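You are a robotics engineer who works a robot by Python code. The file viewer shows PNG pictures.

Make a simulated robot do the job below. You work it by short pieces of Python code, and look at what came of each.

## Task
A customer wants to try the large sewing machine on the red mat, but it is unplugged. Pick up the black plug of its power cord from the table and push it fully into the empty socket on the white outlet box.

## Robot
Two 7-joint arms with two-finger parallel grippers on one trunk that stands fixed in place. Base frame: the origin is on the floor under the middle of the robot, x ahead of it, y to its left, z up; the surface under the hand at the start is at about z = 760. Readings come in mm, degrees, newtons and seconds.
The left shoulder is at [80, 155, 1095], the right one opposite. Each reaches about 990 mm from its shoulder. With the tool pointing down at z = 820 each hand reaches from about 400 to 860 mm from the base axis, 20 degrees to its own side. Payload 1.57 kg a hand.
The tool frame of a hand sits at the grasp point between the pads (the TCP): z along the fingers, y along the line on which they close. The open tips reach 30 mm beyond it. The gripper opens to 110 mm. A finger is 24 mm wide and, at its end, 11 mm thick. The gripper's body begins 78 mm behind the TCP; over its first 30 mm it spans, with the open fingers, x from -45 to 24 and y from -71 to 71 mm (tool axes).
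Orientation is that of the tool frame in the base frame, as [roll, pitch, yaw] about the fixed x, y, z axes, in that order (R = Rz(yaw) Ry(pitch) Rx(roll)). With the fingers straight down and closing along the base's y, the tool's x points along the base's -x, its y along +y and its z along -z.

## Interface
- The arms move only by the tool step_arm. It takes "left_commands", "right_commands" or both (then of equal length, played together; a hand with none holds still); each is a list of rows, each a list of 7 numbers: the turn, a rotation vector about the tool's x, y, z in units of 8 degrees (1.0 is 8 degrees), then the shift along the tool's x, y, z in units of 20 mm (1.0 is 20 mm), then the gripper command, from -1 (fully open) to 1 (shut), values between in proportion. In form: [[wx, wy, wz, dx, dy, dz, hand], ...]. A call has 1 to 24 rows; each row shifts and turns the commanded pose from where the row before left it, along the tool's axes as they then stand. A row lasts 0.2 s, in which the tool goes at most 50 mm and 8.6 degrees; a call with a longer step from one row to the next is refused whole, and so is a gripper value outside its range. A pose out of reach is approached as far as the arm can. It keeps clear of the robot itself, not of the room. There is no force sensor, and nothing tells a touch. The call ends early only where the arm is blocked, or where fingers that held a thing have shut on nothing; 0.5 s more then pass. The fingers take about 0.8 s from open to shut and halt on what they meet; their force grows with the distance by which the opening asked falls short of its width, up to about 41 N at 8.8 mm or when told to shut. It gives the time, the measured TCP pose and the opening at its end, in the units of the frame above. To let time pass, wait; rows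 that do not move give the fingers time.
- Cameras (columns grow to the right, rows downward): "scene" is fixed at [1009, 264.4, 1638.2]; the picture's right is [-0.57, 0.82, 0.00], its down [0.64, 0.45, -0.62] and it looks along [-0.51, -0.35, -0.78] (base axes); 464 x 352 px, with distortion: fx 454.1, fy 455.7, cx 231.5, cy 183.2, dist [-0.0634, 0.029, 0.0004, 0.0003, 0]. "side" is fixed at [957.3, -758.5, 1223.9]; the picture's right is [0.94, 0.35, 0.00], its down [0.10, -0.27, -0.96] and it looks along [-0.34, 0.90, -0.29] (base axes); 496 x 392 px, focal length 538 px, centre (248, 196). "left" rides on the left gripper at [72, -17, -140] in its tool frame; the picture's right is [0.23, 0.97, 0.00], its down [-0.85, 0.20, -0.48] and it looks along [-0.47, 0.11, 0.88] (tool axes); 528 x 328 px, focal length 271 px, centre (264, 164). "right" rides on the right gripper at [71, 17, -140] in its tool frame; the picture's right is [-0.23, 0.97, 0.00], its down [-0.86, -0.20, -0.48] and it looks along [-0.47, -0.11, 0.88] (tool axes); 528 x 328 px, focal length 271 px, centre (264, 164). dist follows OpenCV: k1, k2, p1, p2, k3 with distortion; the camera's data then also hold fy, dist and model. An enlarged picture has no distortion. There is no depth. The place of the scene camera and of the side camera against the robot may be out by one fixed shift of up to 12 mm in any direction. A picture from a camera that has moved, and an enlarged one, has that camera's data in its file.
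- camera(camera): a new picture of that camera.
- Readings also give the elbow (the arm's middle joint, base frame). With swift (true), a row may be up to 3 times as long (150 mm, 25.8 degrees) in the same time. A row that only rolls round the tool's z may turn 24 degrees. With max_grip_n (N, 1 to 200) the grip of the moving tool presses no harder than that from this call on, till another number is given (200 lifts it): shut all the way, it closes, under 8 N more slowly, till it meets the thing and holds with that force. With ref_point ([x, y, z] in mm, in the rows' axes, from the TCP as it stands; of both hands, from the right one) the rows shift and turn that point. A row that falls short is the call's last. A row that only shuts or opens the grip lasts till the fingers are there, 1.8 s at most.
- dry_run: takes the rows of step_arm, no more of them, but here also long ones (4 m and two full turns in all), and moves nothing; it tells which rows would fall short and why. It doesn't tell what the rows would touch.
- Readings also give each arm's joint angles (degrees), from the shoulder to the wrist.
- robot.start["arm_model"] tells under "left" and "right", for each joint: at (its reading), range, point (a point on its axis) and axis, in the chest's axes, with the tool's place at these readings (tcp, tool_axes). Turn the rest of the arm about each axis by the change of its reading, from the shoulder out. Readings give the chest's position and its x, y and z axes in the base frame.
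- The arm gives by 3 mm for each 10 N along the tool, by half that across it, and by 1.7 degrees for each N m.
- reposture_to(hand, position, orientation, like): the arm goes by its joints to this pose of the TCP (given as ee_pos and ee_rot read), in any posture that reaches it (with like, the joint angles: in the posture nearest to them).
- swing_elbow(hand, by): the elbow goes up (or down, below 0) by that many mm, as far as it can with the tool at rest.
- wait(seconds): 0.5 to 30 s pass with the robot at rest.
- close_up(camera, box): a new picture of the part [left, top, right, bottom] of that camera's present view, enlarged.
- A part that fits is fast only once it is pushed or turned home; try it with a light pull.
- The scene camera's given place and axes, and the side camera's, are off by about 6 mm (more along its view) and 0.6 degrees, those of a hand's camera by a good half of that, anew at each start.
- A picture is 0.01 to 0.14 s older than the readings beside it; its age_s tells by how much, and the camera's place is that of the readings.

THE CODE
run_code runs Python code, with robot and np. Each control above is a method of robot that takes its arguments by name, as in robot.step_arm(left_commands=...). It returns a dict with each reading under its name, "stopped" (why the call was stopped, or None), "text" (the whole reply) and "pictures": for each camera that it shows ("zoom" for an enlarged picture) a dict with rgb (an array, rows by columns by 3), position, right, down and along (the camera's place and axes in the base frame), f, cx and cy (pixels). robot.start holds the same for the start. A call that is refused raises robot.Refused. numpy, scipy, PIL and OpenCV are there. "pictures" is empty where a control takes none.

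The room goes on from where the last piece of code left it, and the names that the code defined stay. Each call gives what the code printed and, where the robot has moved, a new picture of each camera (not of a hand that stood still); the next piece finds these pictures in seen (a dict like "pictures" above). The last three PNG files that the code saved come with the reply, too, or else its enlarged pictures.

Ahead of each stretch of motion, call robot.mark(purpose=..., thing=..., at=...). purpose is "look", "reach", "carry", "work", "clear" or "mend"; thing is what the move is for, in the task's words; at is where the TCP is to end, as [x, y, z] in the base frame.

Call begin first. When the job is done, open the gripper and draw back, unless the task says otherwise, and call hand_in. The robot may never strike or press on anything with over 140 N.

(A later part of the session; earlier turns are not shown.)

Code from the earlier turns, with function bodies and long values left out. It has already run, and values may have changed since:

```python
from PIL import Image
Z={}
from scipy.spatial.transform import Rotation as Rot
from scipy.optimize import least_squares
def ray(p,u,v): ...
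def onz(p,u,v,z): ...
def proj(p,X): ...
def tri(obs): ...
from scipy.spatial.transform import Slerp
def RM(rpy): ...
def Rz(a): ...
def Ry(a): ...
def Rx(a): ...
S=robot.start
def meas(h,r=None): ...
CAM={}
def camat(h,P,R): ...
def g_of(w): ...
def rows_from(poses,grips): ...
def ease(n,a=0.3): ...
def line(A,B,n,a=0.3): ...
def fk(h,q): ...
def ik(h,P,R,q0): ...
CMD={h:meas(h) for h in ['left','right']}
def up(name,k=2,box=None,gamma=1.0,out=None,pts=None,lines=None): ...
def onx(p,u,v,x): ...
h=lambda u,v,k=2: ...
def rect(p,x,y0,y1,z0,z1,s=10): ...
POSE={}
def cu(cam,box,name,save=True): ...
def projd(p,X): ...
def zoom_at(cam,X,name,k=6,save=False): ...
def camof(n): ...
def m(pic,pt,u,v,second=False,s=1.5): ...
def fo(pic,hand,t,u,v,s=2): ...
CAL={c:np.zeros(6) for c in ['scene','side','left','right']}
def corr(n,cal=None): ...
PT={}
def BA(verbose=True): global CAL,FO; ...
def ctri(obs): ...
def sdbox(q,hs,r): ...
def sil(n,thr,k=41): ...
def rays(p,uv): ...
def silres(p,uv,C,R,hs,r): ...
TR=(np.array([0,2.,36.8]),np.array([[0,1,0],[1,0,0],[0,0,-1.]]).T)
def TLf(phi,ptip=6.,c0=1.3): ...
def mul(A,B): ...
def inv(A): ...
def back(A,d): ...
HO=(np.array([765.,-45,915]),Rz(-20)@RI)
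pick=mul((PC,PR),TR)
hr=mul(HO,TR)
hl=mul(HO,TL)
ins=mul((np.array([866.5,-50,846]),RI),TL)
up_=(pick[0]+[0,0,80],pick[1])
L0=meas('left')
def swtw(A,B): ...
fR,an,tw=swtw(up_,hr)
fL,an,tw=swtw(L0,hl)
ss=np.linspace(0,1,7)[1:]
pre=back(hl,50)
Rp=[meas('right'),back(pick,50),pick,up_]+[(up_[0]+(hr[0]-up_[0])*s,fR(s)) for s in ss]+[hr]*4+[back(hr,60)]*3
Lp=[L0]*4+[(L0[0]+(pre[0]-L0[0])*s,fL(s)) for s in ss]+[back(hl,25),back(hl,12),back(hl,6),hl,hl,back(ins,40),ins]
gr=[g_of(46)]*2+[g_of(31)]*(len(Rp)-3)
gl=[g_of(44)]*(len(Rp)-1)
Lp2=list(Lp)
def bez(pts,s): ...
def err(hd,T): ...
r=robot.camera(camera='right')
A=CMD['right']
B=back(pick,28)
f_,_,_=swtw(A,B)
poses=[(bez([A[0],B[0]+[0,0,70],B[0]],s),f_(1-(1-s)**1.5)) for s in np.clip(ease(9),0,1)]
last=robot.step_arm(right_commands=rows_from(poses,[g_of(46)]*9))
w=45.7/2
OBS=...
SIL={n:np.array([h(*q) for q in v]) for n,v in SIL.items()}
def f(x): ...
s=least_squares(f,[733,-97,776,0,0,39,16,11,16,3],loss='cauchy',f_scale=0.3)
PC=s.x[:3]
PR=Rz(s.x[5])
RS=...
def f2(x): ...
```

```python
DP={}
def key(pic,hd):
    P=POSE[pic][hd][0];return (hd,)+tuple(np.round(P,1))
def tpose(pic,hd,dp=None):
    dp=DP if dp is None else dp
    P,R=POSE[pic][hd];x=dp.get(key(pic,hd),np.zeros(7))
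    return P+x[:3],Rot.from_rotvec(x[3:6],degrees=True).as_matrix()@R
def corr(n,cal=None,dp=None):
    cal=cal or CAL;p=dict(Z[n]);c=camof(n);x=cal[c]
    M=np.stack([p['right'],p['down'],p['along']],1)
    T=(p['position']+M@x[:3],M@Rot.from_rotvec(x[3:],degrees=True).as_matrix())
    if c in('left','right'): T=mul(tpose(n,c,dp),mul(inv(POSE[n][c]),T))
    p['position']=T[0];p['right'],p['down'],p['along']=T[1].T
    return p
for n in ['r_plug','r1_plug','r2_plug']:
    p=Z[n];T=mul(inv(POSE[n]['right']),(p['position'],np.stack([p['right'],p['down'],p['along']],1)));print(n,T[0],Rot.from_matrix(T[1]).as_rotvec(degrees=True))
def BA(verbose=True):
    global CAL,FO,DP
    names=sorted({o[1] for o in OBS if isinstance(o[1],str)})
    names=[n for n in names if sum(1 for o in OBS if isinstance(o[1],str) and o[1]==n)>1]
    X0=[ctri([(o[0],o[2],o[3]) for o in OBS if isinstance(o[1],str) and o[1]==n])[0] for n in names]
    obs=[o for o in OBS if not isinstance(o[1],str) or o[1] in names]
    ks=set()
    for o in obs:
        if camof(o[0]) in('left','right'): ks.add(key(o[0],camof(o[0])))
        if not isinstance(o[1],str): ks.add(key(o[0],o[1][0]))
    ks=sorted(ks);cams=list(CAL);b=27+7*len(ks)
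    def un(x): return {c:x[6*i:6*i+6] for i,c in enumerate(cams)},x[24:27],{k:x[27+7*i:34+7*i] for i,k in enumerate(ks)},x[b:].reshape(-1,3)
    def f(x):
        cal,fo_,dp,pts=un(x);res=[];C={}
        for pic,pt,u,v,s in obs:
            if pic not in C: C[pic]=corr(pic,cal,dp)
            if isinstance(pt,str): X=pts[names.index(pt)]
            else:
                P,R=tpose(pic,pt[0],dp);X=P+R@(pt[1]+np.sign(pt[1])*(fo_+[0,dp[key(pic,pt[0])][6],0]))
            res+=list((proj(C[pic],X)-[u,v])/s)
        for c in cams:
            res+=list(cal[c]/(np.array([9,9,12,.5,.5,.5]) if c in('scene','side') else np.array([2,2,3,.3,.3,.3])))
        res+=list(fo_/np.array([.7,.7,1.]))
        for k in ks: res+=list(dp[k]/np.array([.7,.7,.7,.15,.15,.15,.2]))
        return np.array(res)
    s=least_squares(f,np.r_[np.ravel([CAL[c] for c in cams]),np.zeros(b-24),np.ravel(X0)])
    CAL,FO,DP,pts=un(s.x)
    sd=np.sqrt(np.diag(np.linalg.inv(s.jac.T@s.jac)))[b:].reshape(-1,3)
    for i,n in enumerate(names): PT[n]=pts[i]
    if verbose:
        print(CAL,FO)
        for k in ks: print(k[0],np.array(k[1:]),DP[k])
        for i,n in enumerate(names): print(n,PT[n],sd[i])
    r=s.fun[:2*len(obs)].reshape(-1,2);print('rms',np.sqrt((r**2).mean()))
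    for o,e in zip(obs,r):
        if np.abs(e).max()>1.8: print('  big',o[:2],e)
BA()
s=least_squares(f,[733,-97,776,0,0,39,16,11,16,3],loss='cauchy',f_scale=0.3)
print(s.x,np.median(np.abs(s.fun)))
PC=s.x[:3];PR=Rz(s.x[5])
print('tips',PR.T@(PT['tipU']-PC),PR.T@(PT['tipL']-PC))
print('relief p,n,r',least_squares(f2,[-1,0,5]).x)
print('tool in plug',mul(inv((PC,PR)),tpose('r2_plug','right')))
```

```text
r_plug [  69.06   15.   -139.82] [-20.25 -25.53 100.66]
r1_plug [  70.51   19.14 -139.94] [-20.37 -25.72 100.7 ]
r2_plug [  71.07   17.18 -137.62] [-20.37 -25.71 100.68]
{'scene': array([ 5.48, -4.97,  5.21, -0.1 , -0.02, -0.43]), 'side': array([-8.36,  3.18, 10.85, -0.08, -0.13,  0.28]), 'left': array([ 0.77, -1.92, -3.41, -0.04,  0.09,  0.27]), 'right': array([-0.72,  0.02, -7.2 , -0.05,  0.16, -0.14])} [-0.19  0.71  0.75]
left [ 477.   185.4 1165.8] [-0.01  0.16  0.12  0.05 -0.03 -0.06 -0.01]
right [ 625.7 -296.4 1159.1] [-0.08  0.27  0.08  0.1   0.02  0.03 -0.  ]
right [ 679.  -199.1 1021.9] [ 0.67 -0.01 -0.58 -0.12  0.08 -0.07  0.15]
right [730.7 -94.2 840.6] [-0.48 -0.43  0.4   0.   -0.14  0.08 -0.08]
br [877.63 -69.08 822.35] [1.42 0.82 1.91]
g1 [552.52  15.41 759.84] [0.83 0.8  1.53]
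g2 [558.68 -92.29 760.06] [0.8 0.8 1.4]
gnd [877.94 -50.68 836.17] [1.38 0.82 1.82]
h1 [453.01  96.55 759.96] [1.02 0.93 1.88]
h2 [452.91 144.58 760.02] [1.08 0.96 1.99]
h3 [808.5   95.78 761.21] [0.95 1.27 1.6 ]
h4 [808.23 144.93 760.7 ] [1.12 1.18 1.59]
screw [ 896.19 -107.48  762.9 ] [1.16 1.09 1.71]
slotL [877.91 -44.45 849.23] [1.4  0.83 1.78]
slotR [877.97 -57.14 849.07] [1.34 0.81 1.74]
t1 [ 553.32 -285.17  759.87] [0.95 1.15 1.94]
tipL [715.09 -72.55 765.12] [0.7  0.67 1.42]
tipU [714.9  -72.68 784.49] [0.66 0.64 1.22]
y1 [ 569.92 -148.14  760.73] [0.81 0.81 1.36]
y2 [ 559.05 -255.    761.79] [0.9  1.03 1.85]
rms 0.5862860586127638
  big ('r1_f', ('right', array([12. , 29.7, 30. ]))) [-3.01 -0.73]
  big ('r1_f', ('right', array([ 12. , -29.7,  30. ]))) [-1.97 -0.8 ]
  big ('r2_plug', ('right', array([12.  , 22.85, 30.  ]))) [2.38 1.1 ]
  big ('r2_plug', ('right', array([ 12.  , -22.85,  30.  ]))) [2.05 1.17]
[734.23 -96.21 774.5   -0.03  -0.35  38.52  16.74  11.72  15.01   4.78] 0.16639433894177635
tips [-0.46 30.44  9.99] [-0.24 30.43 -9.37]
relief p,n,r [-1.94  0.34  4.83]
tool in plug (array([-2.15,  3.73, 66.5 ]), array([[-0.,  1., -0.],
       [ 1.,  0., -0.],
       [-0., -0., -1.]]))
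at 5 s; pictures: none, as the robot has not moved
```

```python
def mount(n,c):
    p=Z[n];return mul(inv(POSE[n][c]),(p['position'],np.stack([p['right'],p['down'],p['along']],1)))
print(mount('l_f','left')[0])
MT={'right':(np.array([71,17,-140.]),Rot.from_rotvec([-20.33,-25.65,100.68],degrees=True).as_matrix()),
    'left':(np.array([72,-17,-140.]),Rot.from_matrix([mount('l_f','left')[1],np.stack([CAM['left'][k] for k in('right','down','along')],1)]).mean().as_matrix())}
def corr(n,cal=None,dp=None):
    cal=cal or CAL;p=dict(Z[n]);c=camof(n);x=cal[c]
    T=(p['position'],np.stack([p['right'],p['down'],p['along']],1))
    if c in('left','right'): T=mul(tpose(n,c,dp),MT[c])
    T=mul(T,(x[:3],Rot.from_rotvec(x[3:],degrees=True).as_matrix()))
    p['position']=T[0];p['right'],p['down'],p['along']=T[1].T
    return p
BA()
s=least_squares(f,[733,-97,776,0,0,39,16,11,16,3],loss='cauchy',f_scale=0.3)
print(s.x,np.median(np.abs(s.fun)))
PC=s.x[:3];PR=Rz(s.x[5])
print('tips',PR.T@(PT['tipU']-PC),PR.T@(PT['tipL']-PC))
print('relief p,n,r',least_squares(f2,[-1,0,5]).x)
print('tool in plug',mul(inv((PC,PR)),tpose('r2_plug','right')))
```

```text
[  69.93  -15.98 -139.  ]
{'scene': array([ 5.58, -6.95,  5.48, -0.24, -0.03, -0.39]), 'side': array([-8.8 ,  0.14, 11.02, -0.28, -0.08,  0.3 ]), 'left': array([ 1.07, -0.52, -1.48, -0.05,  0.16,  0.24]), 'right': array([ 0.55, -0.37, -5.46, -0.1 ,  0.1 , -0.05])} [-0.27  0.68  0.57]
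left [ 477.   185.4 1165.8] [ 0.03  0.06 -0.01  0.05 -0.01 -0.05 -0.01]
right [ 625.7 -296.4 1159.1] [-0.02 -0.13 -0.06 -0.05  0.01 -0.01 -0.  ]
right [ 679.  -199.1 1021.9] [ 0.77  0.36  0.06  0.05 -0.11  0.01  0.08]
right [730.7 -94.2 840.6] [-0.67 -0.3   0.02 -0.01  0.05 -0.   -0.01]
br [877.55 -69.28 823.05] [1.42 0.82 1.9 ]
g1 [552.93  15.54 759.44] [0.83 0.8  1.53]
g2 [559.04 -92.08 759.91] [0.8 0.8 1.4]
gnd [877.79 -50.97 836.93] [1.38 0.82 1.81]
h1 [453.39  96.64 759.25] [1.02 0.94 1.88]
h2 [453.27 144.7  759.16] [1.08 0.97 1.99]
h3 [809.24  96.25 760.83] [0.95 1.27 1.6 ]
h4 [808.83 145.38 759.97] [1.12 1.18 1.6 ]
screw [ 896.59 -107.36  763.06] [1.16 1.09 1.71]
slotL [877.76 -44.78 849.96] [1.4  0.83 1.78]
slotR [877.89 -57.4  849.69] [1.35 0.81 1.73]
t1 [ 554.09 -284.54  759.91] [0.95 1.15 1.94]
tipL [715.64 -72.49 765.22] [0.7  0.67 1.42]
tipU [715.39 -72.65 784.59] [0.66 0.64 1.22]
y1 [ 570.23 -147.85  760.69] [0.81 0.81 1.36]
y2 [ 559.79 -254.5   761.74] [0.9  1.03 1.85]
rms 0.24607993503719147
[734.66 -96.21 774.67  -0.21  -0.46  38.43  16.76  11.69  15.11   4.94] 0.1572672872948555
tips [-0.45 30.43  9.92] [-0.16 30.41 -9.45]
relief p,n,r [-1.89  0.37  4.82]
tool in plug (array([-2.57,  4.21, 65.95]), array([[-0.  ,  1.  , -0.01],
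       [ 1.  ,  0.  , -0.  ],
       [-0.  , -0.01, -1.  ]]))
at 5 s; pictures: none, as the robot has not moved
```

```python
A=CMD['right'];B=(A[0]+PR@np.array([2.5,-1.2,-29.0]),A[1])
poses=[(bez([A[0],B[0]+[0,0,18],B[0]],s),A[1]) for s in np.clip(ease(5),0,1)]
rows=rows_from(poses,[g_of(46)]*5)+[[0,0,0,0,0,0,1.]]
robot.mark(purpose='reach',thing='black plug',at=[733,-94,812])
last=robot.step_arm(right_commands=rows,max_grip_n=25);CMD['right']=B
print(last['text'],err('right',B))
zoom_at('right',PC+[0,0,10],'r3_plug',2.6);up('r3_plug',2,gamma=0.6)
zoom_at('side',PC+[-8,0,12],'d3_plug',6);up('d3_plug',2,gamma=0.6)
```

```text
time: 7.0
left_ee_pos: [477.7, 186.6, 1165.6]
left_ee_rot: [180.0, 0.0, -179.9]
left_width: 109.9
left_joint angles: [-2.4, 1.9, 0.4, 106.6, -9.7, 72.0, 5.8]
left_elbow: [131.4, 215.2, 1482.4]
right_ee_pos: [734.8, -93.7, 812.1]
right_ee_rot: [-180.0, 0.1, 128.5]
right_width: 33.0
right_joint angles: [-10.8, 62.4, -11.3, 68.7, 0.9, 50.0, 56.2]
right_elbow: [438.1, -119.0, 1251.0]
right joints allow a turn about the tool's z of: [140.0, -260.0]
chest position: [84.3, 1.2, 1093.8]
chest axes: [[1.0, 0.0, -0.0035], [0.0, 1.0, -0.0003], [0.0035, 0.0003, 1.0]] (array([-0.66,  0.12,  0.9 ]), array([-0.08, -0.06, -0.  ]))
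at 7 s; pictures: scene, right, side, r3_plug_up.png, d3_plug_up.png
```

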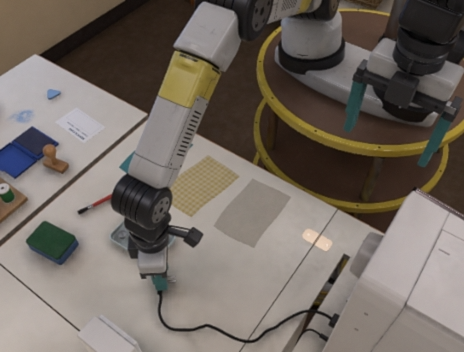

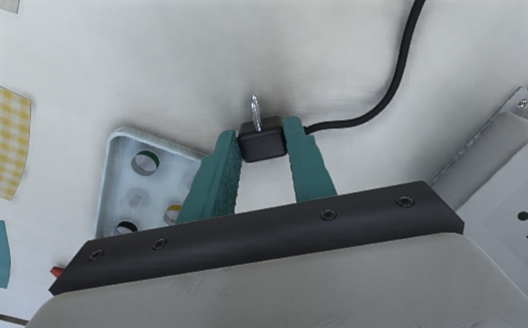

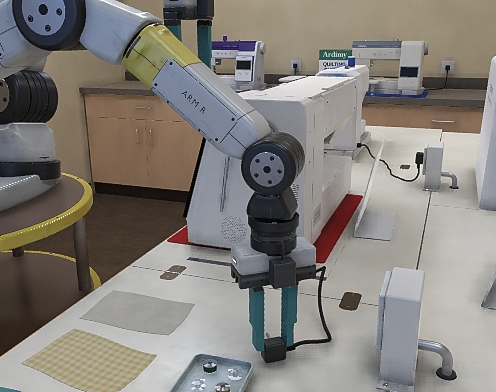

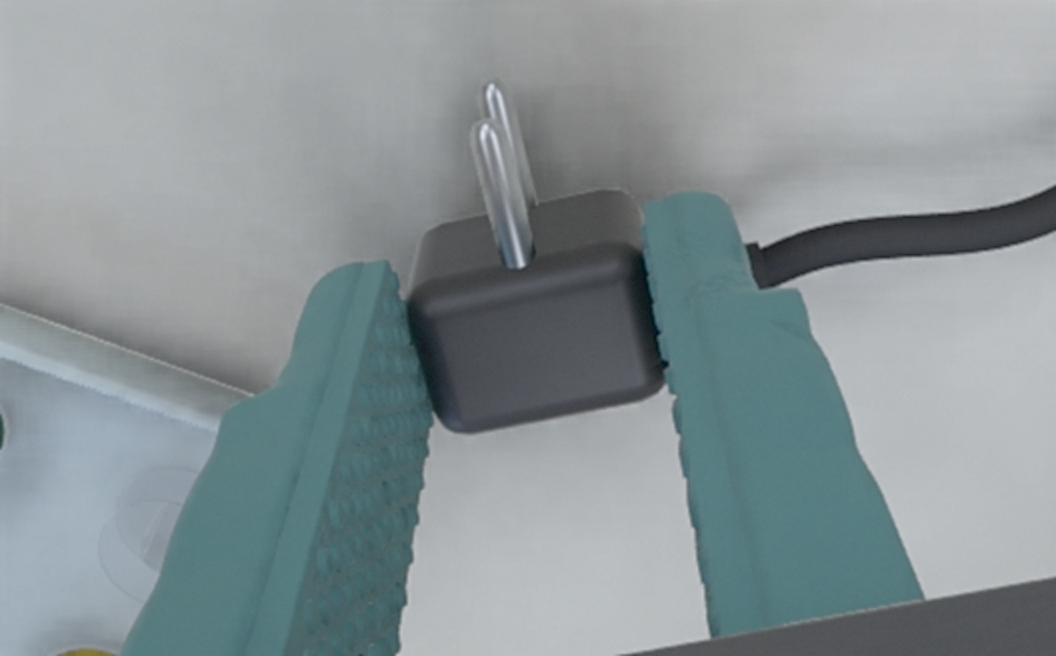

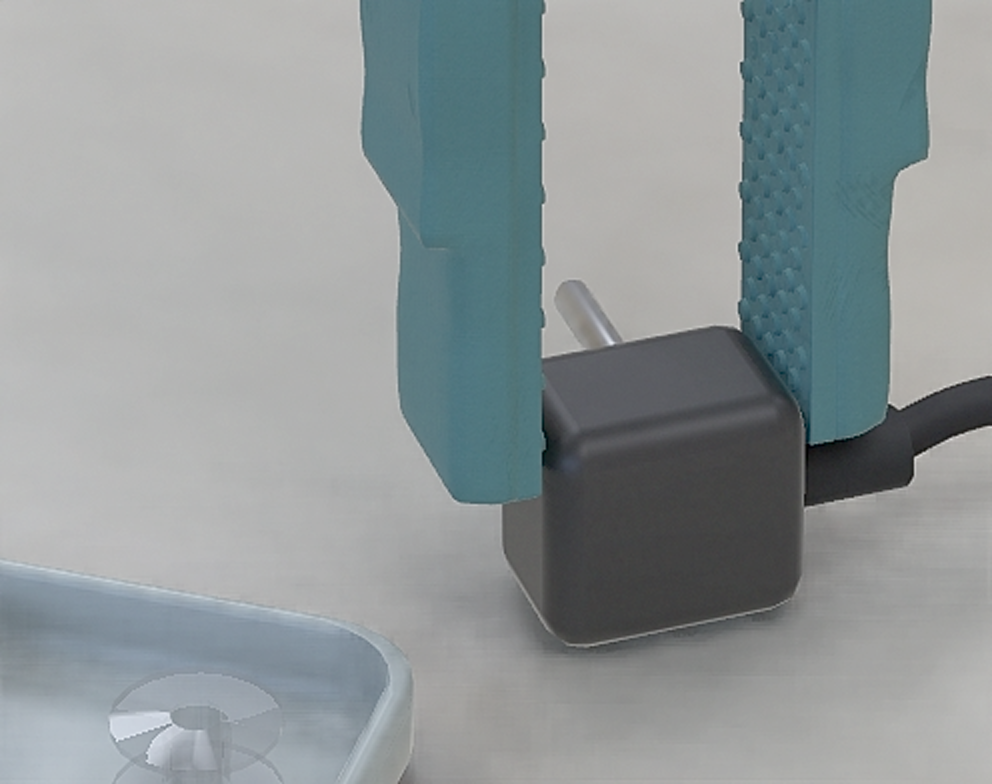

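```python
TR=(np.array([0,3.,37.]),TR[1]);TL=TLf(10,5.,1.4)
hr=mul(HO,TR);hl=mul(HO,TL);pre=back(hl,40)
A=CMD['right'];fR,an,tw=swtw(A,hr);P0=mul(A,inv(TR))[0]
sr=np.clip(ease(24,0.14),0,1);sp=np.clip(ease(24,0.12),0,1)
off=inv(TR)[0]
Rp=[]
for a,b in zip(sr,sp):
    R=fR(a);c=bez([P0,P0+[0,0,110],HO[0]+[-15,-5,0],HO[0]],b);Rp.append((c-R@off,R))
L0=CMD['left'];fL,_,_=swtw(L0,pre);sl=np.clip(ease(24,0.3),0,1)
Lp=[(bez([L0[0],L0[0]+[30,-130,-20],back(pre,70)[0]+[0,0,10],pre[0]],s),fL(s)) for s in sl]
ql=last['left_joint angles'];qr=last['right_joint angles']
def body(hd,T,q):
    J=fk(hd,q)[2];pts=[];rad=[]
    for a,b,r in [(J[1],J[3],65),(J[3],J[5],55),(J[5],T[0]-120*T[1][:,2],55)]:
        for t in np.linspace(0,1,8): pts.append(a+(b-a)*t);rad.append(r)
    for t,r in [((75,-17 if hd=='left' else 17,-140),30),((0,60,-95),30),((0,-60,-95),30),((0,35,20),18),((0,-35,20),18),((0,35,-30),18),((0,-35,-30),18)]:
        pts.append(T[0]+T[1]@np.array(t,float));rad.append(r)
    return np.array(pts),np.array(rad)
worst=1e9
for i in range(0,25,2):
    ql,e1=ik('left',*Lp[i],ql);qr,e2=ik('right',*Rp[i],qr)
    a,ra=body('left',Lp[i],ql);b,rb=body('right',Rp[i],qr)
    dm=(sdbox(a-[585,585,920],np.array([150,400,165.]),0)-ra).min()
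    da=(np.linalg.norm(a[:,None]-b[None],axis=2)-ra[:,None]-rb[None]).min()
    print(i,round(dm),round(da),round(e1,1),round(e2,1),Rp[i][0],Lp[i][0]);worst=min(worst,dm)
rr=rows_from(Rp,[1.]*24);rl=rows_from(Lp,[g_of(42)]*24)
print(np.linalg.norm(np.array(rr)[:,:3],axis=1).max()*8,np.linalg.norm(np.array(rl)[:,3:6],axis=1).max()*20)
d=robot.dry_run(right_commands=rr,left_commands=rl);print(d['text'])
Z['scene0']=dict(S['pictures']['scene']);Z['side0']=dict(S['pictures']['side'])
print('machine top corner',ctri([('scene0',417,189),('side0',216,97)]),'wheel',ctri([('scene0',363,257),('side0',255,142)]))
```

```text
0 43 152 0.0 0.0 [735.46 -93.82 811.2 ] [ 477.2  185.2 1165.9]
2 41 155 0.0 0.0 [735.11 -95.12 821.83] [ 478.77  178.82 1164.76]
4 36 166 0.0 0.0 [734.51 -97.68 847.63] [ 484.45  160.39 1159.7 ]
6 26 174 0.0 0.0 [734.47 -99.   870.75] [ 496.86  132.03 1146.32]
8 39 175 0.0 0.0 [735.08 -98.86 889.38] [ 518.9    97.73 1119.89]
10 57 165 0.0 0.0 [736.29 -97.56 903.74] [ 546.85   66.94 1085.1 ]
12 40 112 0.0 0.0 [738.05 -95.4  914.05] [ 578.02   41.13 1046.64]
14 53 76 0.0 0.0 [740.34 -92.65 920.59] [ 610.66   19.83 1008.08]
16 57 52 0.0 0.0 [743.1  -89.56 923.67] [643.05   2.61 973.01]
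18 60 25 0.0 0.0 [746.32 -86.42 923.65] [672.05 -10.4  946.15]
20 65 20 0.0 0.0 [749.96 -83.54 920.95] [691.23 -18.03 932.35]
22 68 21 0.0 0.0 [753.7  -81.37 916.79] [701.65 -21.94 927.  ]
24 70 22 0.0 0.0 [755.16 -80.79 915.  ] [704.92 -23.13 925.76]
8.395816202307948 27.975879020305626
every row is in reach
machine top corner (array([ 495.61,  254.78, 1093.57]), array([0.03, 0.03])) wheel (array([ 590.71,  232.96, 1009.44]), array([3.81, 3.81]))
at 7 s; pictures: scene, side
```

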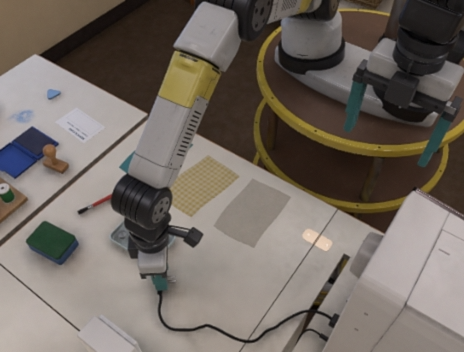

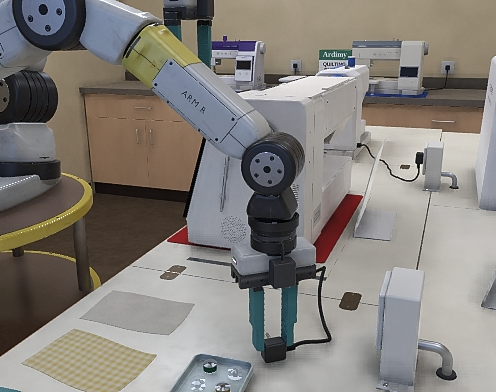

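```python
robot.mark(purpose='carry',thing='black plug',at=[float(v) for v in hr[0]])
last=robot.step_arm(right_commands=rr,left_commands=rl);CMD['right']=Rp[-1];CMD['left']=Lp[-1]
print(last['text'],last['stopped'],err('right',CMD['right']),err('left',CMD['left']))
zoom_at('right',HO[0],'r4_plug',2.6);up('r4_plug',2,gamma=0.6)
zoom_at('side',HO[0]+[-15,0,0],'d4_plug',5);up('d4_plug',2,gamma=0.6)
zoom_at('left',HO[0]+[-10,0,0],'l4_plug',3);up('l4_plug',2,gamma=0.6)
```

```text
time: 13.0
left_ee_pos: [704.6, -23.6, 926.1]
left_ee_rot: [179.6, 79.8, 159.7]
left_width: 41.7
left_joint angles: [-31.6, 56.5, -24.1, 122.4, -5.0, -74.6, 11.7]
left_elbow: [384.7, 19.1, 1303.8]
right_ee_pos: [752.9, -81.5, 914.8]
right_ee_rot: [-90.1, 0.2, -20.2]
right_width: 33.3
right_joint angles: [27.0, 69.6, 16.8, 75.9, 74.8, 70.7, 124.7]
right_elbow: [423.7, -331.5, 1169.8]
left joints allow a turn about the tool's z of: [100.0, -290.0]
right joints allow a turn about the tool's z of: [40.0, -360.0]
chest position: [83.7, -0.5, 1093.6]
chest axes: [[1.0, 0.0, -0.004], [0.0, 1.0, 0.001], [0.004, -0.001, 1.0]] None (array([-2.26, -0.71, -0.2 ]), array([-0.03,  0.22, -0.2 ])) (array([-0.32, -0.47,  0.34]), array([0.13, 0.16, 0.09]))
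at 13 s; pictures: scene, right, left, side, r4_plug_up.png, d4_plug_up.png, l4_plug_up.png
```

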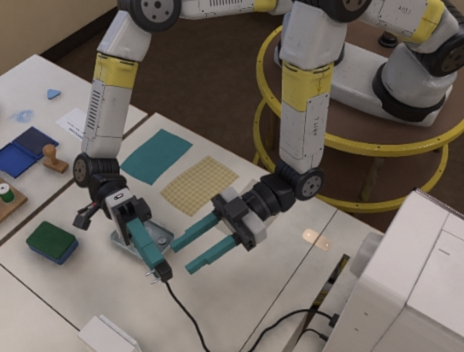

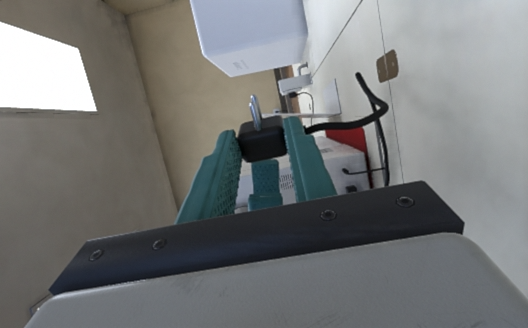

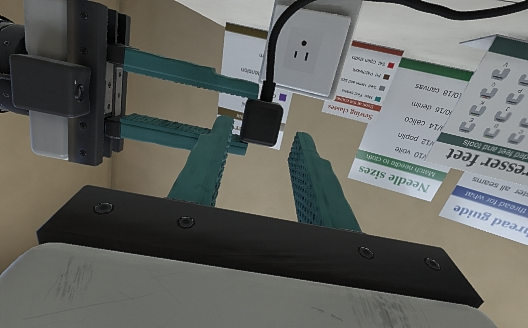

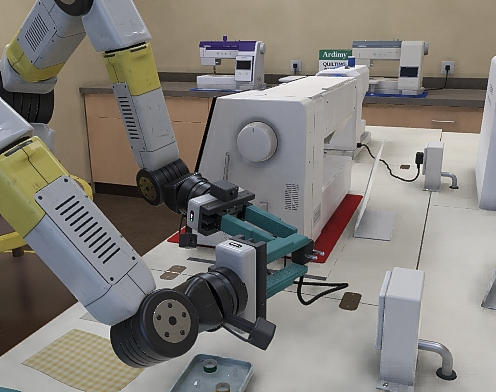

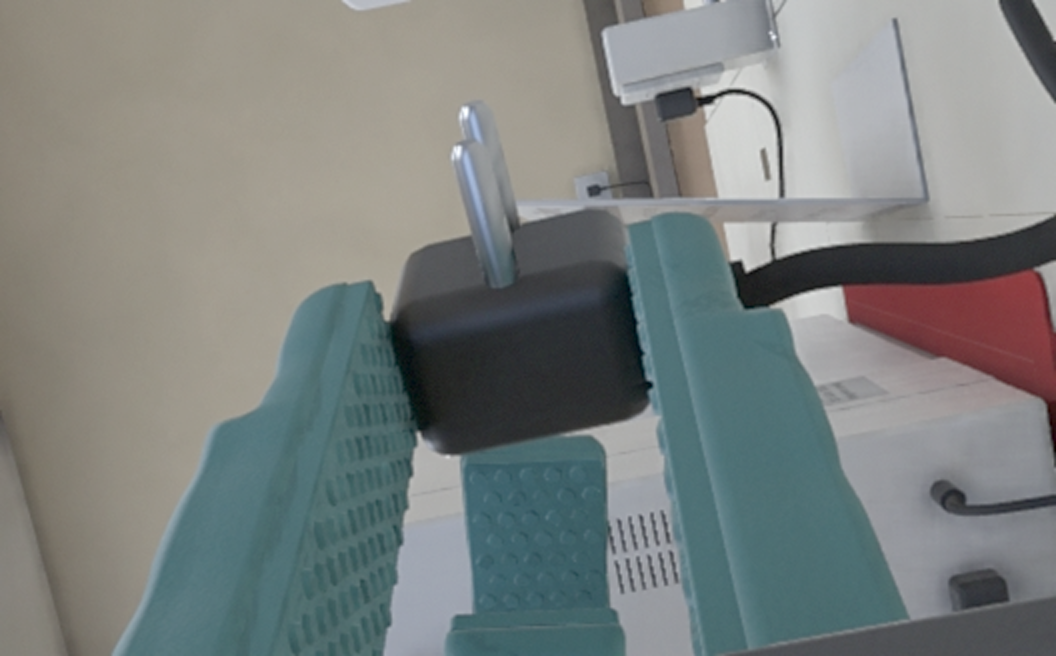

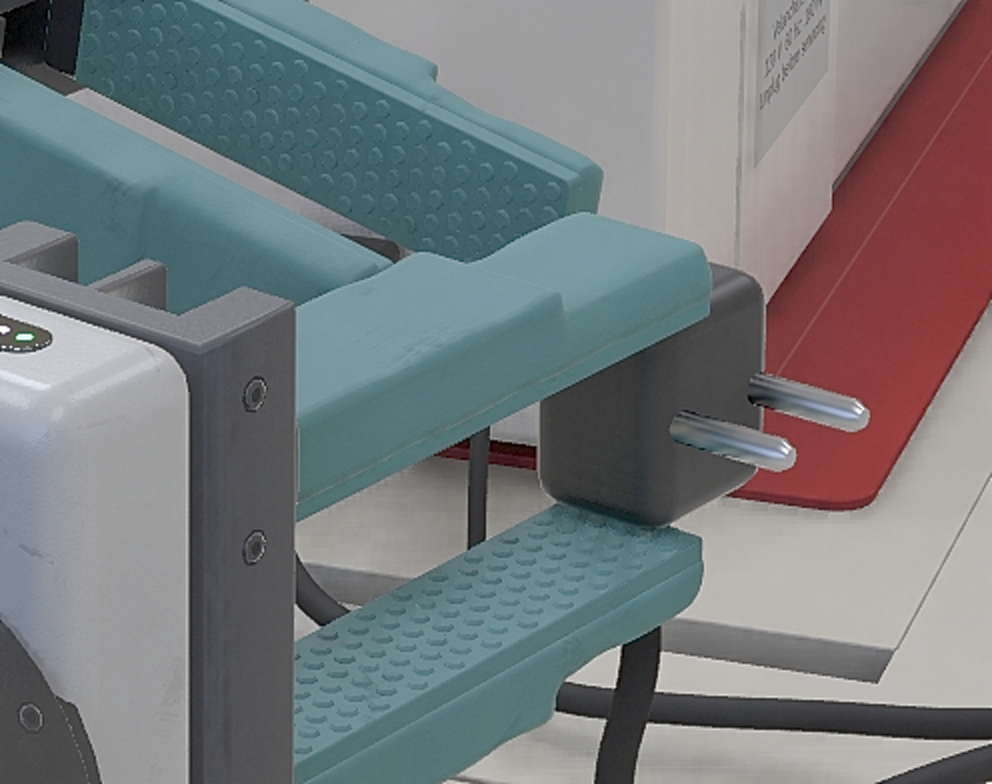

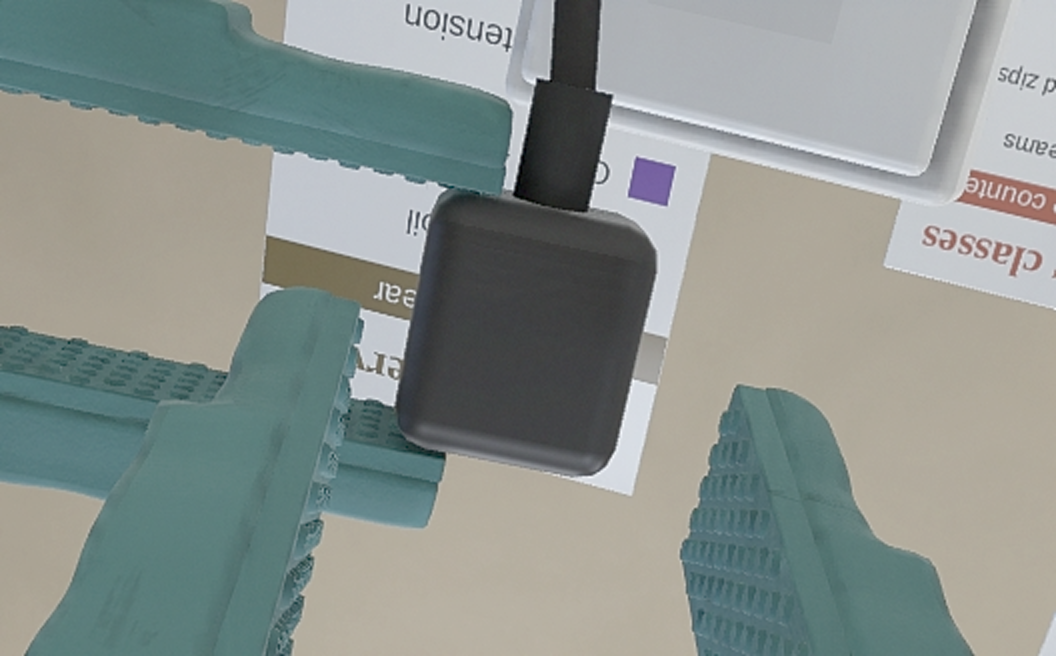

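```python
wr=33.2/2;wl=41.7/2
fo('r4_plug','right',(12,wr,30),626,224);fo('r4_plug','right',(12,-wr,30),371,281)
fo('r4_plug','left',(-12,wl,30),466,462,3);fo('r4_plug','left',(12,wl,30),606,459,3)
fo('d4_plug','right',(12,wr,30),701,537);fo('d4_plug','right',(12,-wr,30),710,314);fo('d4_plug','left',(-12,wl,30),567,191)
fo('l4_plug','left',(12,wl,30),737,385);fo('l4_plug','left',(12,-wl,30),360,303);fo('l4_plug','left',(-12,wl,30),682,553,3)
fo('l4_plug','right',(-12,wr,30),502,193);fo('l4_plug','right',(-12,-wr,30),445,455,3)
OBS+=[('r4_plug','tipU4',*h(467,143),1.5),('r4_plug','tipL4',*h(472,104),1.5),('d4_plug','tipU4',*h(791,457),1.5),('d4_plug','tipL4',*h(865,418),1.5)]
zoom_at('left',[877,-51,845],'l4_sock',3.2);up('l4_sock',2)
zoom_at('scene',HO[0],'s4_plug',6);up('s4_plug',2,gamma=0.7)
BA()
Rt=tpose('r4_plug','right');Lt=tpose('l4_plug','left')
PL=mul(Rt,inv(TR))
print('tips in plug',PL[1].T@(PT['tipU4']-PL[0]),PL[1].T@(PT['tipL4']-PL[0]))
tgt=mul(PL,TL);D=mul(inv(Lt),tgt);print('left to go',D[0],Rot.from_matrix(D[1]).as_rotvec(degrees=True))
```

```text
{'scene': array([ 5.33, -7.58,  4.48, -0.27, -0.02, -0.36]), 'side': array([-9.68,  0.62,  9.48, -0.2 ,  0.04,  0.41]), 'left': array([ 1.21, -0.3 , -1.81, -0.15,  0.11,  0.29]), 'right': array([ 0.76,  0.13, -6.18, -0.09,  0.05, -0.  ])} [-0.5   0.75  0.08]
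left [ 477.   185.4 1165.8] [ 0.08  0.14 -0.08  0.06 -0.01 -0.1  -0.03]
left [704.6 -23.6 926.1] [-0.51 -0.06  0.19 -0.03 -0.02  0.   -0.  ]
right [ 625.7 -296.4 1159.1] [ 0.   -0.12 -0.05 -0.04  0.   -0.01  0.  ]
right [ 679.  -199.1 1021.9] [ 1.09  0.32  0.06  0.06 -0.09  0.01  0.09]
right [730.7 -94.2 840.6] [-0.32 -0.28 -0.18 -0.    0.04  0.   -0.02]
right [752.9 -81.5 914.8] [-0.23 -0.01  0.05  0.01 -0.01  0.02  0.03]
br [878.14 -69.45 823.57] [1.37 0.79 1.64]
g1 [553.48  15.74 760.39] [0.79 0.77 1.19]
g2 [559.37 -91.92 760.7 ] [0.78 0.78 1.06]
gnd [878.41 -51.14 837.46] [1.32 0.79 1.55]
h1 [454.15  97.01 760.5 ] [0.96 0.9  1.57]
h2 [454.13 145.03 760.49] [1.02 0.93 1.67]
h3 [810.09  96.45 761.05] [0.83 1.24 1.21]
h4 [809.97 144.9  760.67] [0.96 1.15 1.18]
screw [ 897.28 -107.58  763.13] [1.05 1.07 1.38]
slotL [878.39 -44.94 850.49] [1.35 0.81 1.51]
slotR [878.51 -57.57 850.23] [1.29 0.79 1.46]
t1 [ 554.17 -284.65  760.21] [0.93 1.12 1.72]
tipL [716.06 -72.5  765.84] [0.65 0.65 1.07]
tipL4 [794.66 -46.24 914.99] [0.6  1.33 0.61]
tipU [715.84 -72.67 785.12] [0.6  0.62 0.8 ]
tipU4 [788.02 -63.8  915.05] [0.58 1.26 0.59]
y1 [ 570.45 -147.75  761.4 ] [0.79 0.79 1.03]
y2 [ 559.91 -254.56  762.12] [0.88 1.   1.62]
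rms 0.3036770904036677
tips in plug [-0.34 30.07  8.18] [ -0.3   30.24 -10.59]
left to go [ 0.76 -0.73 38.76] [ 0.3   0.02 -0.08]
at 13 s; pictures: l4_sock_up.png, s4_plug_up.png
```

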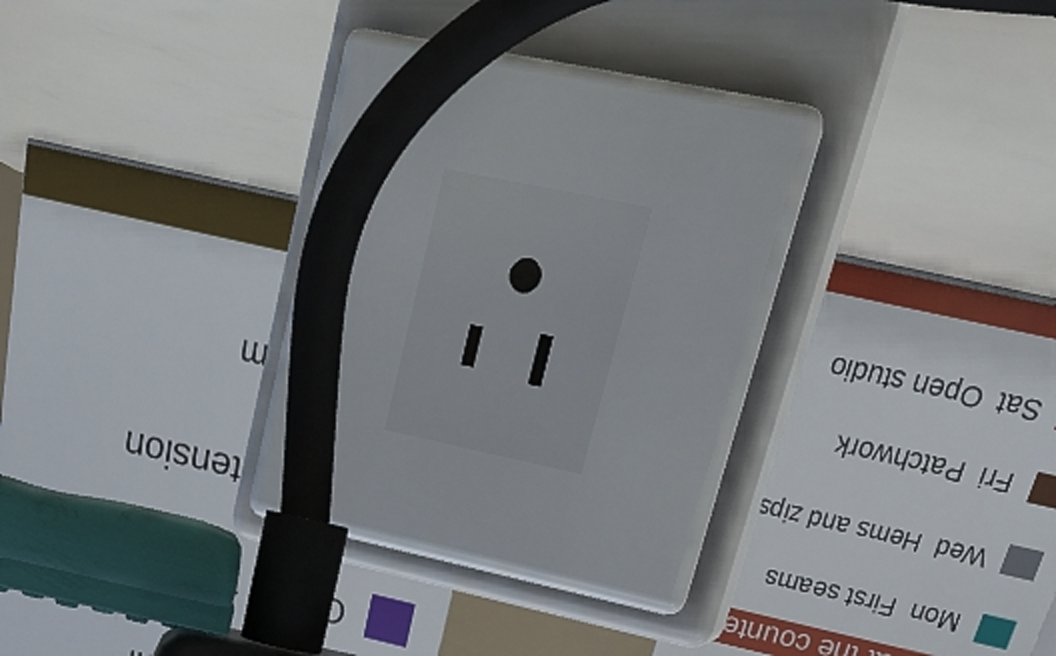

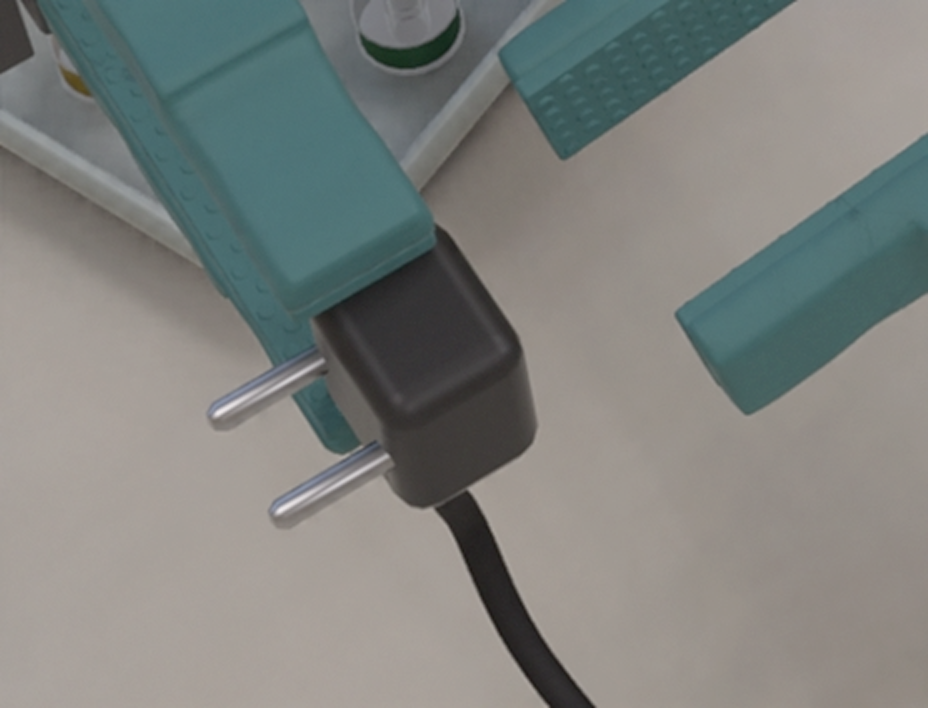

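```python
OBS+=[('s4_plug','tipU4',*h(213,418),1.5),('s4_plug','tipL4',*h(275,516),1.5),
 ('l4_sock','slotR',*h(471.5,346),.7),('l4_sock','slotL',*h(540.5,360),.7),('l4_sock','gnd',*h(525.5,275),.7),('l4_sock','br',*h(443,169),1.2),
 ('l4_sock','bl',*h(652,208),1.2),('l4_sock','tl',*h(582,474),1.2),('l4_sock','tr',*h(386,429),1.2),
 ('r1_sock','bl',*h(545,135),1.5),('r1_sock','tl',*h(808,288),1.5),('r1_sock','tr',*h(449,494),1.5)]
fo('s4_plug','left',(12,-wl,30),564,160);fo('s4_plug','left',(-12,wl,30),676,315)
BA()
Rt=tpose('r4_plug','right');Lt=tpose('l4_plug','left')
PL=mul(Rt,inv(TR))
tU,tL_=PL[1].T@(PT['tipU4']-PL[0]),PL[1].T@(PT['tipL4']-PL[0]);print('tips in plug',tU,tL_)
PL=mul(PL,(np.array([0,0,(tU[2]+tL_[2])/2]),np.eye(3)))
tgt=mul(PL,TL);D=mul(inv(Lt),tgt);print('left to go',D[0],Rot.from_matrix(D[1]).as_rotvec(degrees=True))
a=rect(corr('l4_sock'),PT['gnd'][0],-101,-1,795,895)
Image.fromarray(a).save('rect.png')
```

```text
{'scene': array([ 5.92, -6.43,  4.21, -0.19, -0.06, -0.41]), 'side': array([-9.18,  0.71,  9.85, -0.2 , -0.  ,  0.41]), 'left': array([ 1.37, -0.18, -1.67, -0.12,  0.05,  0.25]), 'right': array([ 0.68,  0.02, -6.5 , -0.14,  0.08, -0.11])} [-0.51  0.76  0.04]
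left [ 477.   185.4 1165.8] [ 0.09  0.2  -0.14  0.08  0.01 -0.07 -0.05]
left [704.6 -23.6 926.1] [-0.61 -0.04  0.23 -0.03 -0.02 -0.06  0.02]
right [ 625.7 -296.4 1159.1] [ 0.03 -0.13 -0.04 -0.05 -0.   -0.01 -0.  ]
right [ 679.  -199.1 1021.9] [ 1.18  0.31  0.01  0.08 -0.1   0.01  0.08]
right [730.7 -94.2 840.6] [-0.4  -0.13 -0.32 -0.03  0.06  0.04 -0.02]
right [752.9 -81.5 914.8] [-0.16 -0.22  0.27  0.01 -0.03  0.01  0.03]
bl [878.92 -31.98 823.03] [1.08 0.65 0.97]
br [878.43 -69.   823.16] [1.   0.6  0.95]
g1 [553.41  15.56 760.45] [0.77 0.73 1.16]
g2 [559.4  -92.11 760.8 ] [0.75 0.73 1.04]
gnd [878.73 -50.58 837.01] [0.94 0.59 0.86]
h1 [454.05  96.74 760.59] [0.94 0.85 1.52]
h2 [453.99 144.76 760.57] [0.99 0.88 1.62]
h3 [809.77  96.85 760.82] [0.78 1.08 1.16]
h4 [809.67 144.83 760.67] [0.91 1.08 1.17]
screw [ 897.26 -107.23  763.15] [1.02 0.93 1.33]
slotL [878.83 -44.34 849.94] [0.93 0.59 0.83]
slotR [878.7  -57.01 849.96] [0.92 0.58 0.82]
t1 [ 554.38 -285.04  760.23] [0.86 1.08 1.69]
tipL [715.97 -72.45 765.67] [0.61 0.58 1.01]
tipL4 [794.64 -47.45 915.35] [0.53 0.64 0.56]
tipU [715.73 -72.6  785.02] [0.56 0.55 0.77]
tipU4 [788.07 -65.29 915.44] [0.52 0.63 0.55]
tl [878.94 -32.3  866.66] [0.99 0.63 0.85]
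tr [878.88 -68.94 866.6 ] [0.98 0.61 0.86]
y1 [ 570.53 -147.94  761.52] [0.76 0.75 1.  ]
y2 [ 560.09 -254.91  762.14] [0.82 0.96 1.59]
rms 0.321868708536097
tips in plug [-0.49 30.49  9.39] [-0.43 30.51 -9.62]
left to go [ 0.55 -0.72 38.97] [ 0.24  0.   -0.09]
at 13 s; pictures: rect.png
```

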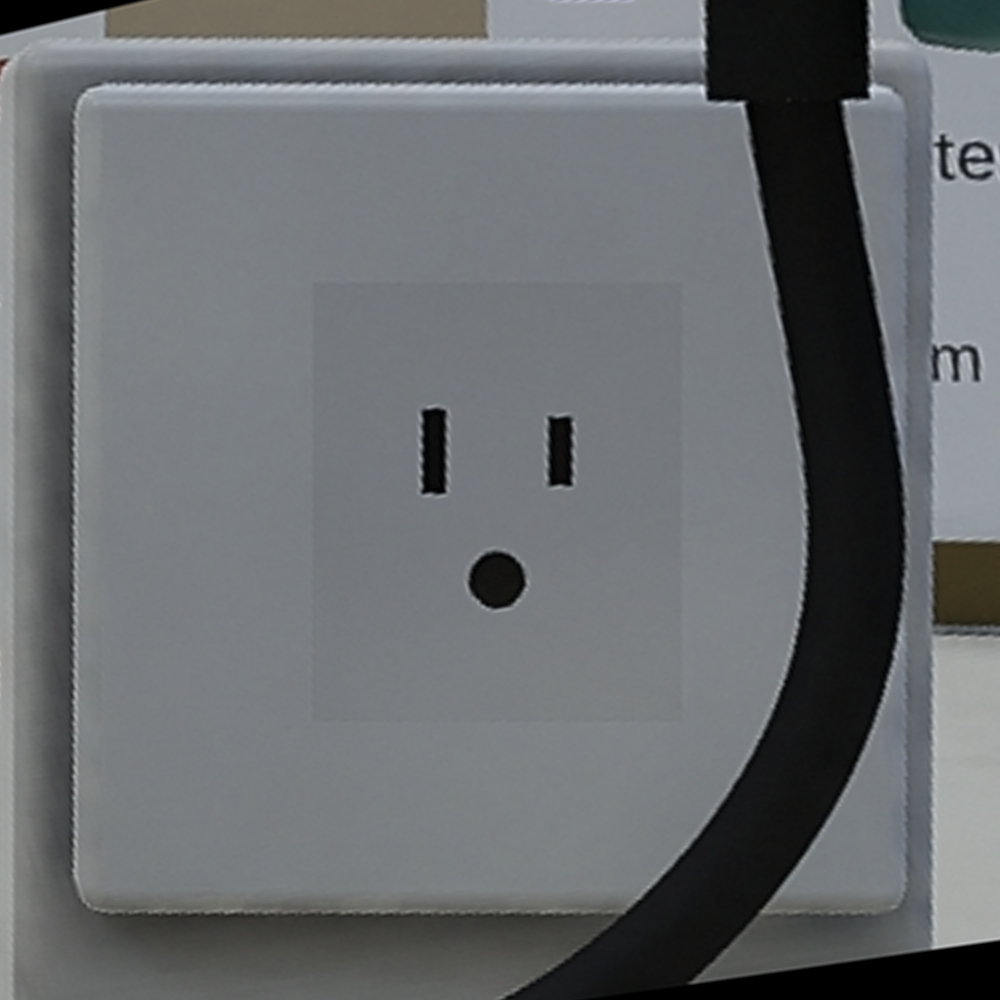

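```python
A=CMD['left'];B=mul(A,D)
sl_=Slerp([0,1],Rot.from_matrix([A[1],B[1]]))
poses=[(bez([A[0],back(B,22)[0],B[0]],s),sl_(s).as_matrix()) for s in np.clip(ease(7),0,1)]
rows=rows_from(poses,[g_of(42)]*7)+[[0,0,0,0,0,0,1.]]
robot.mark(purpose='reach',thing='black plug',at=[float(v) for v in B[0]])
last=robot.step_arm(left_commands=rows,max_grip_n=200);CMD['left']=B
print(last['text'],last['stopped'],err('right',CMD['right']),err('left',CMD['left']))
zoom_at('right',HO[0],'r5_plug',2.6);up('r5_plug',2,gamma=0.6)
zoom_at('side',HO[0]+[-15,0,0],'d5_plug',5);up('d5_plug',2,gamma=0.6)
zoom_at('left',HO[0]+[-10,0,0],'l5_plug',3);up('l5_plug',2,gamma=0.6)
```

```text
time: 15.8
left_ee_pos: [739.6, -35.7, 917.6]
left_ee_rot: [-179.9, 79.9, 159.8]
left_width: 28.8
left_joint angles: [-30.4, 59.0, -23.3, 115.0, -5.4, -70.1, 12.2]
left_elbow: [392.4, 19.1, 1294.2]
right_ee_pos: [755.0, -79.7, 914.7]
right_ee_rot: [-90.0, 0.2, -20.2]
right_width: 33.3
right_joint angles: [26.9, 69.7, 16.8, 75.8, 74.8, 70.7, 124.8]
right_elbow: [424.7, -329.3, 1169.3]
left joints allow a turn about the tool's z of: [100.0, -290.0]
chest position: [83.8, -0.5, 1093.5]
chest axes: [[1.0, 0.0, -0.0041], [0.0, 1.0, 0.001], [0.0041, -0.001, 1.0]] None (array([-0.16,  1.09, -0.3 ]), array([ 0.07,  0.19, -0.2 ])) (array([-1.05,  1.2 , -0.85]), array([ 0.14,  0.05, -0.08]))
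at 16 s; pictures: scene, left, side, r5_plug_up.png, d5_plug_up.png, l5_plug_up.png
```

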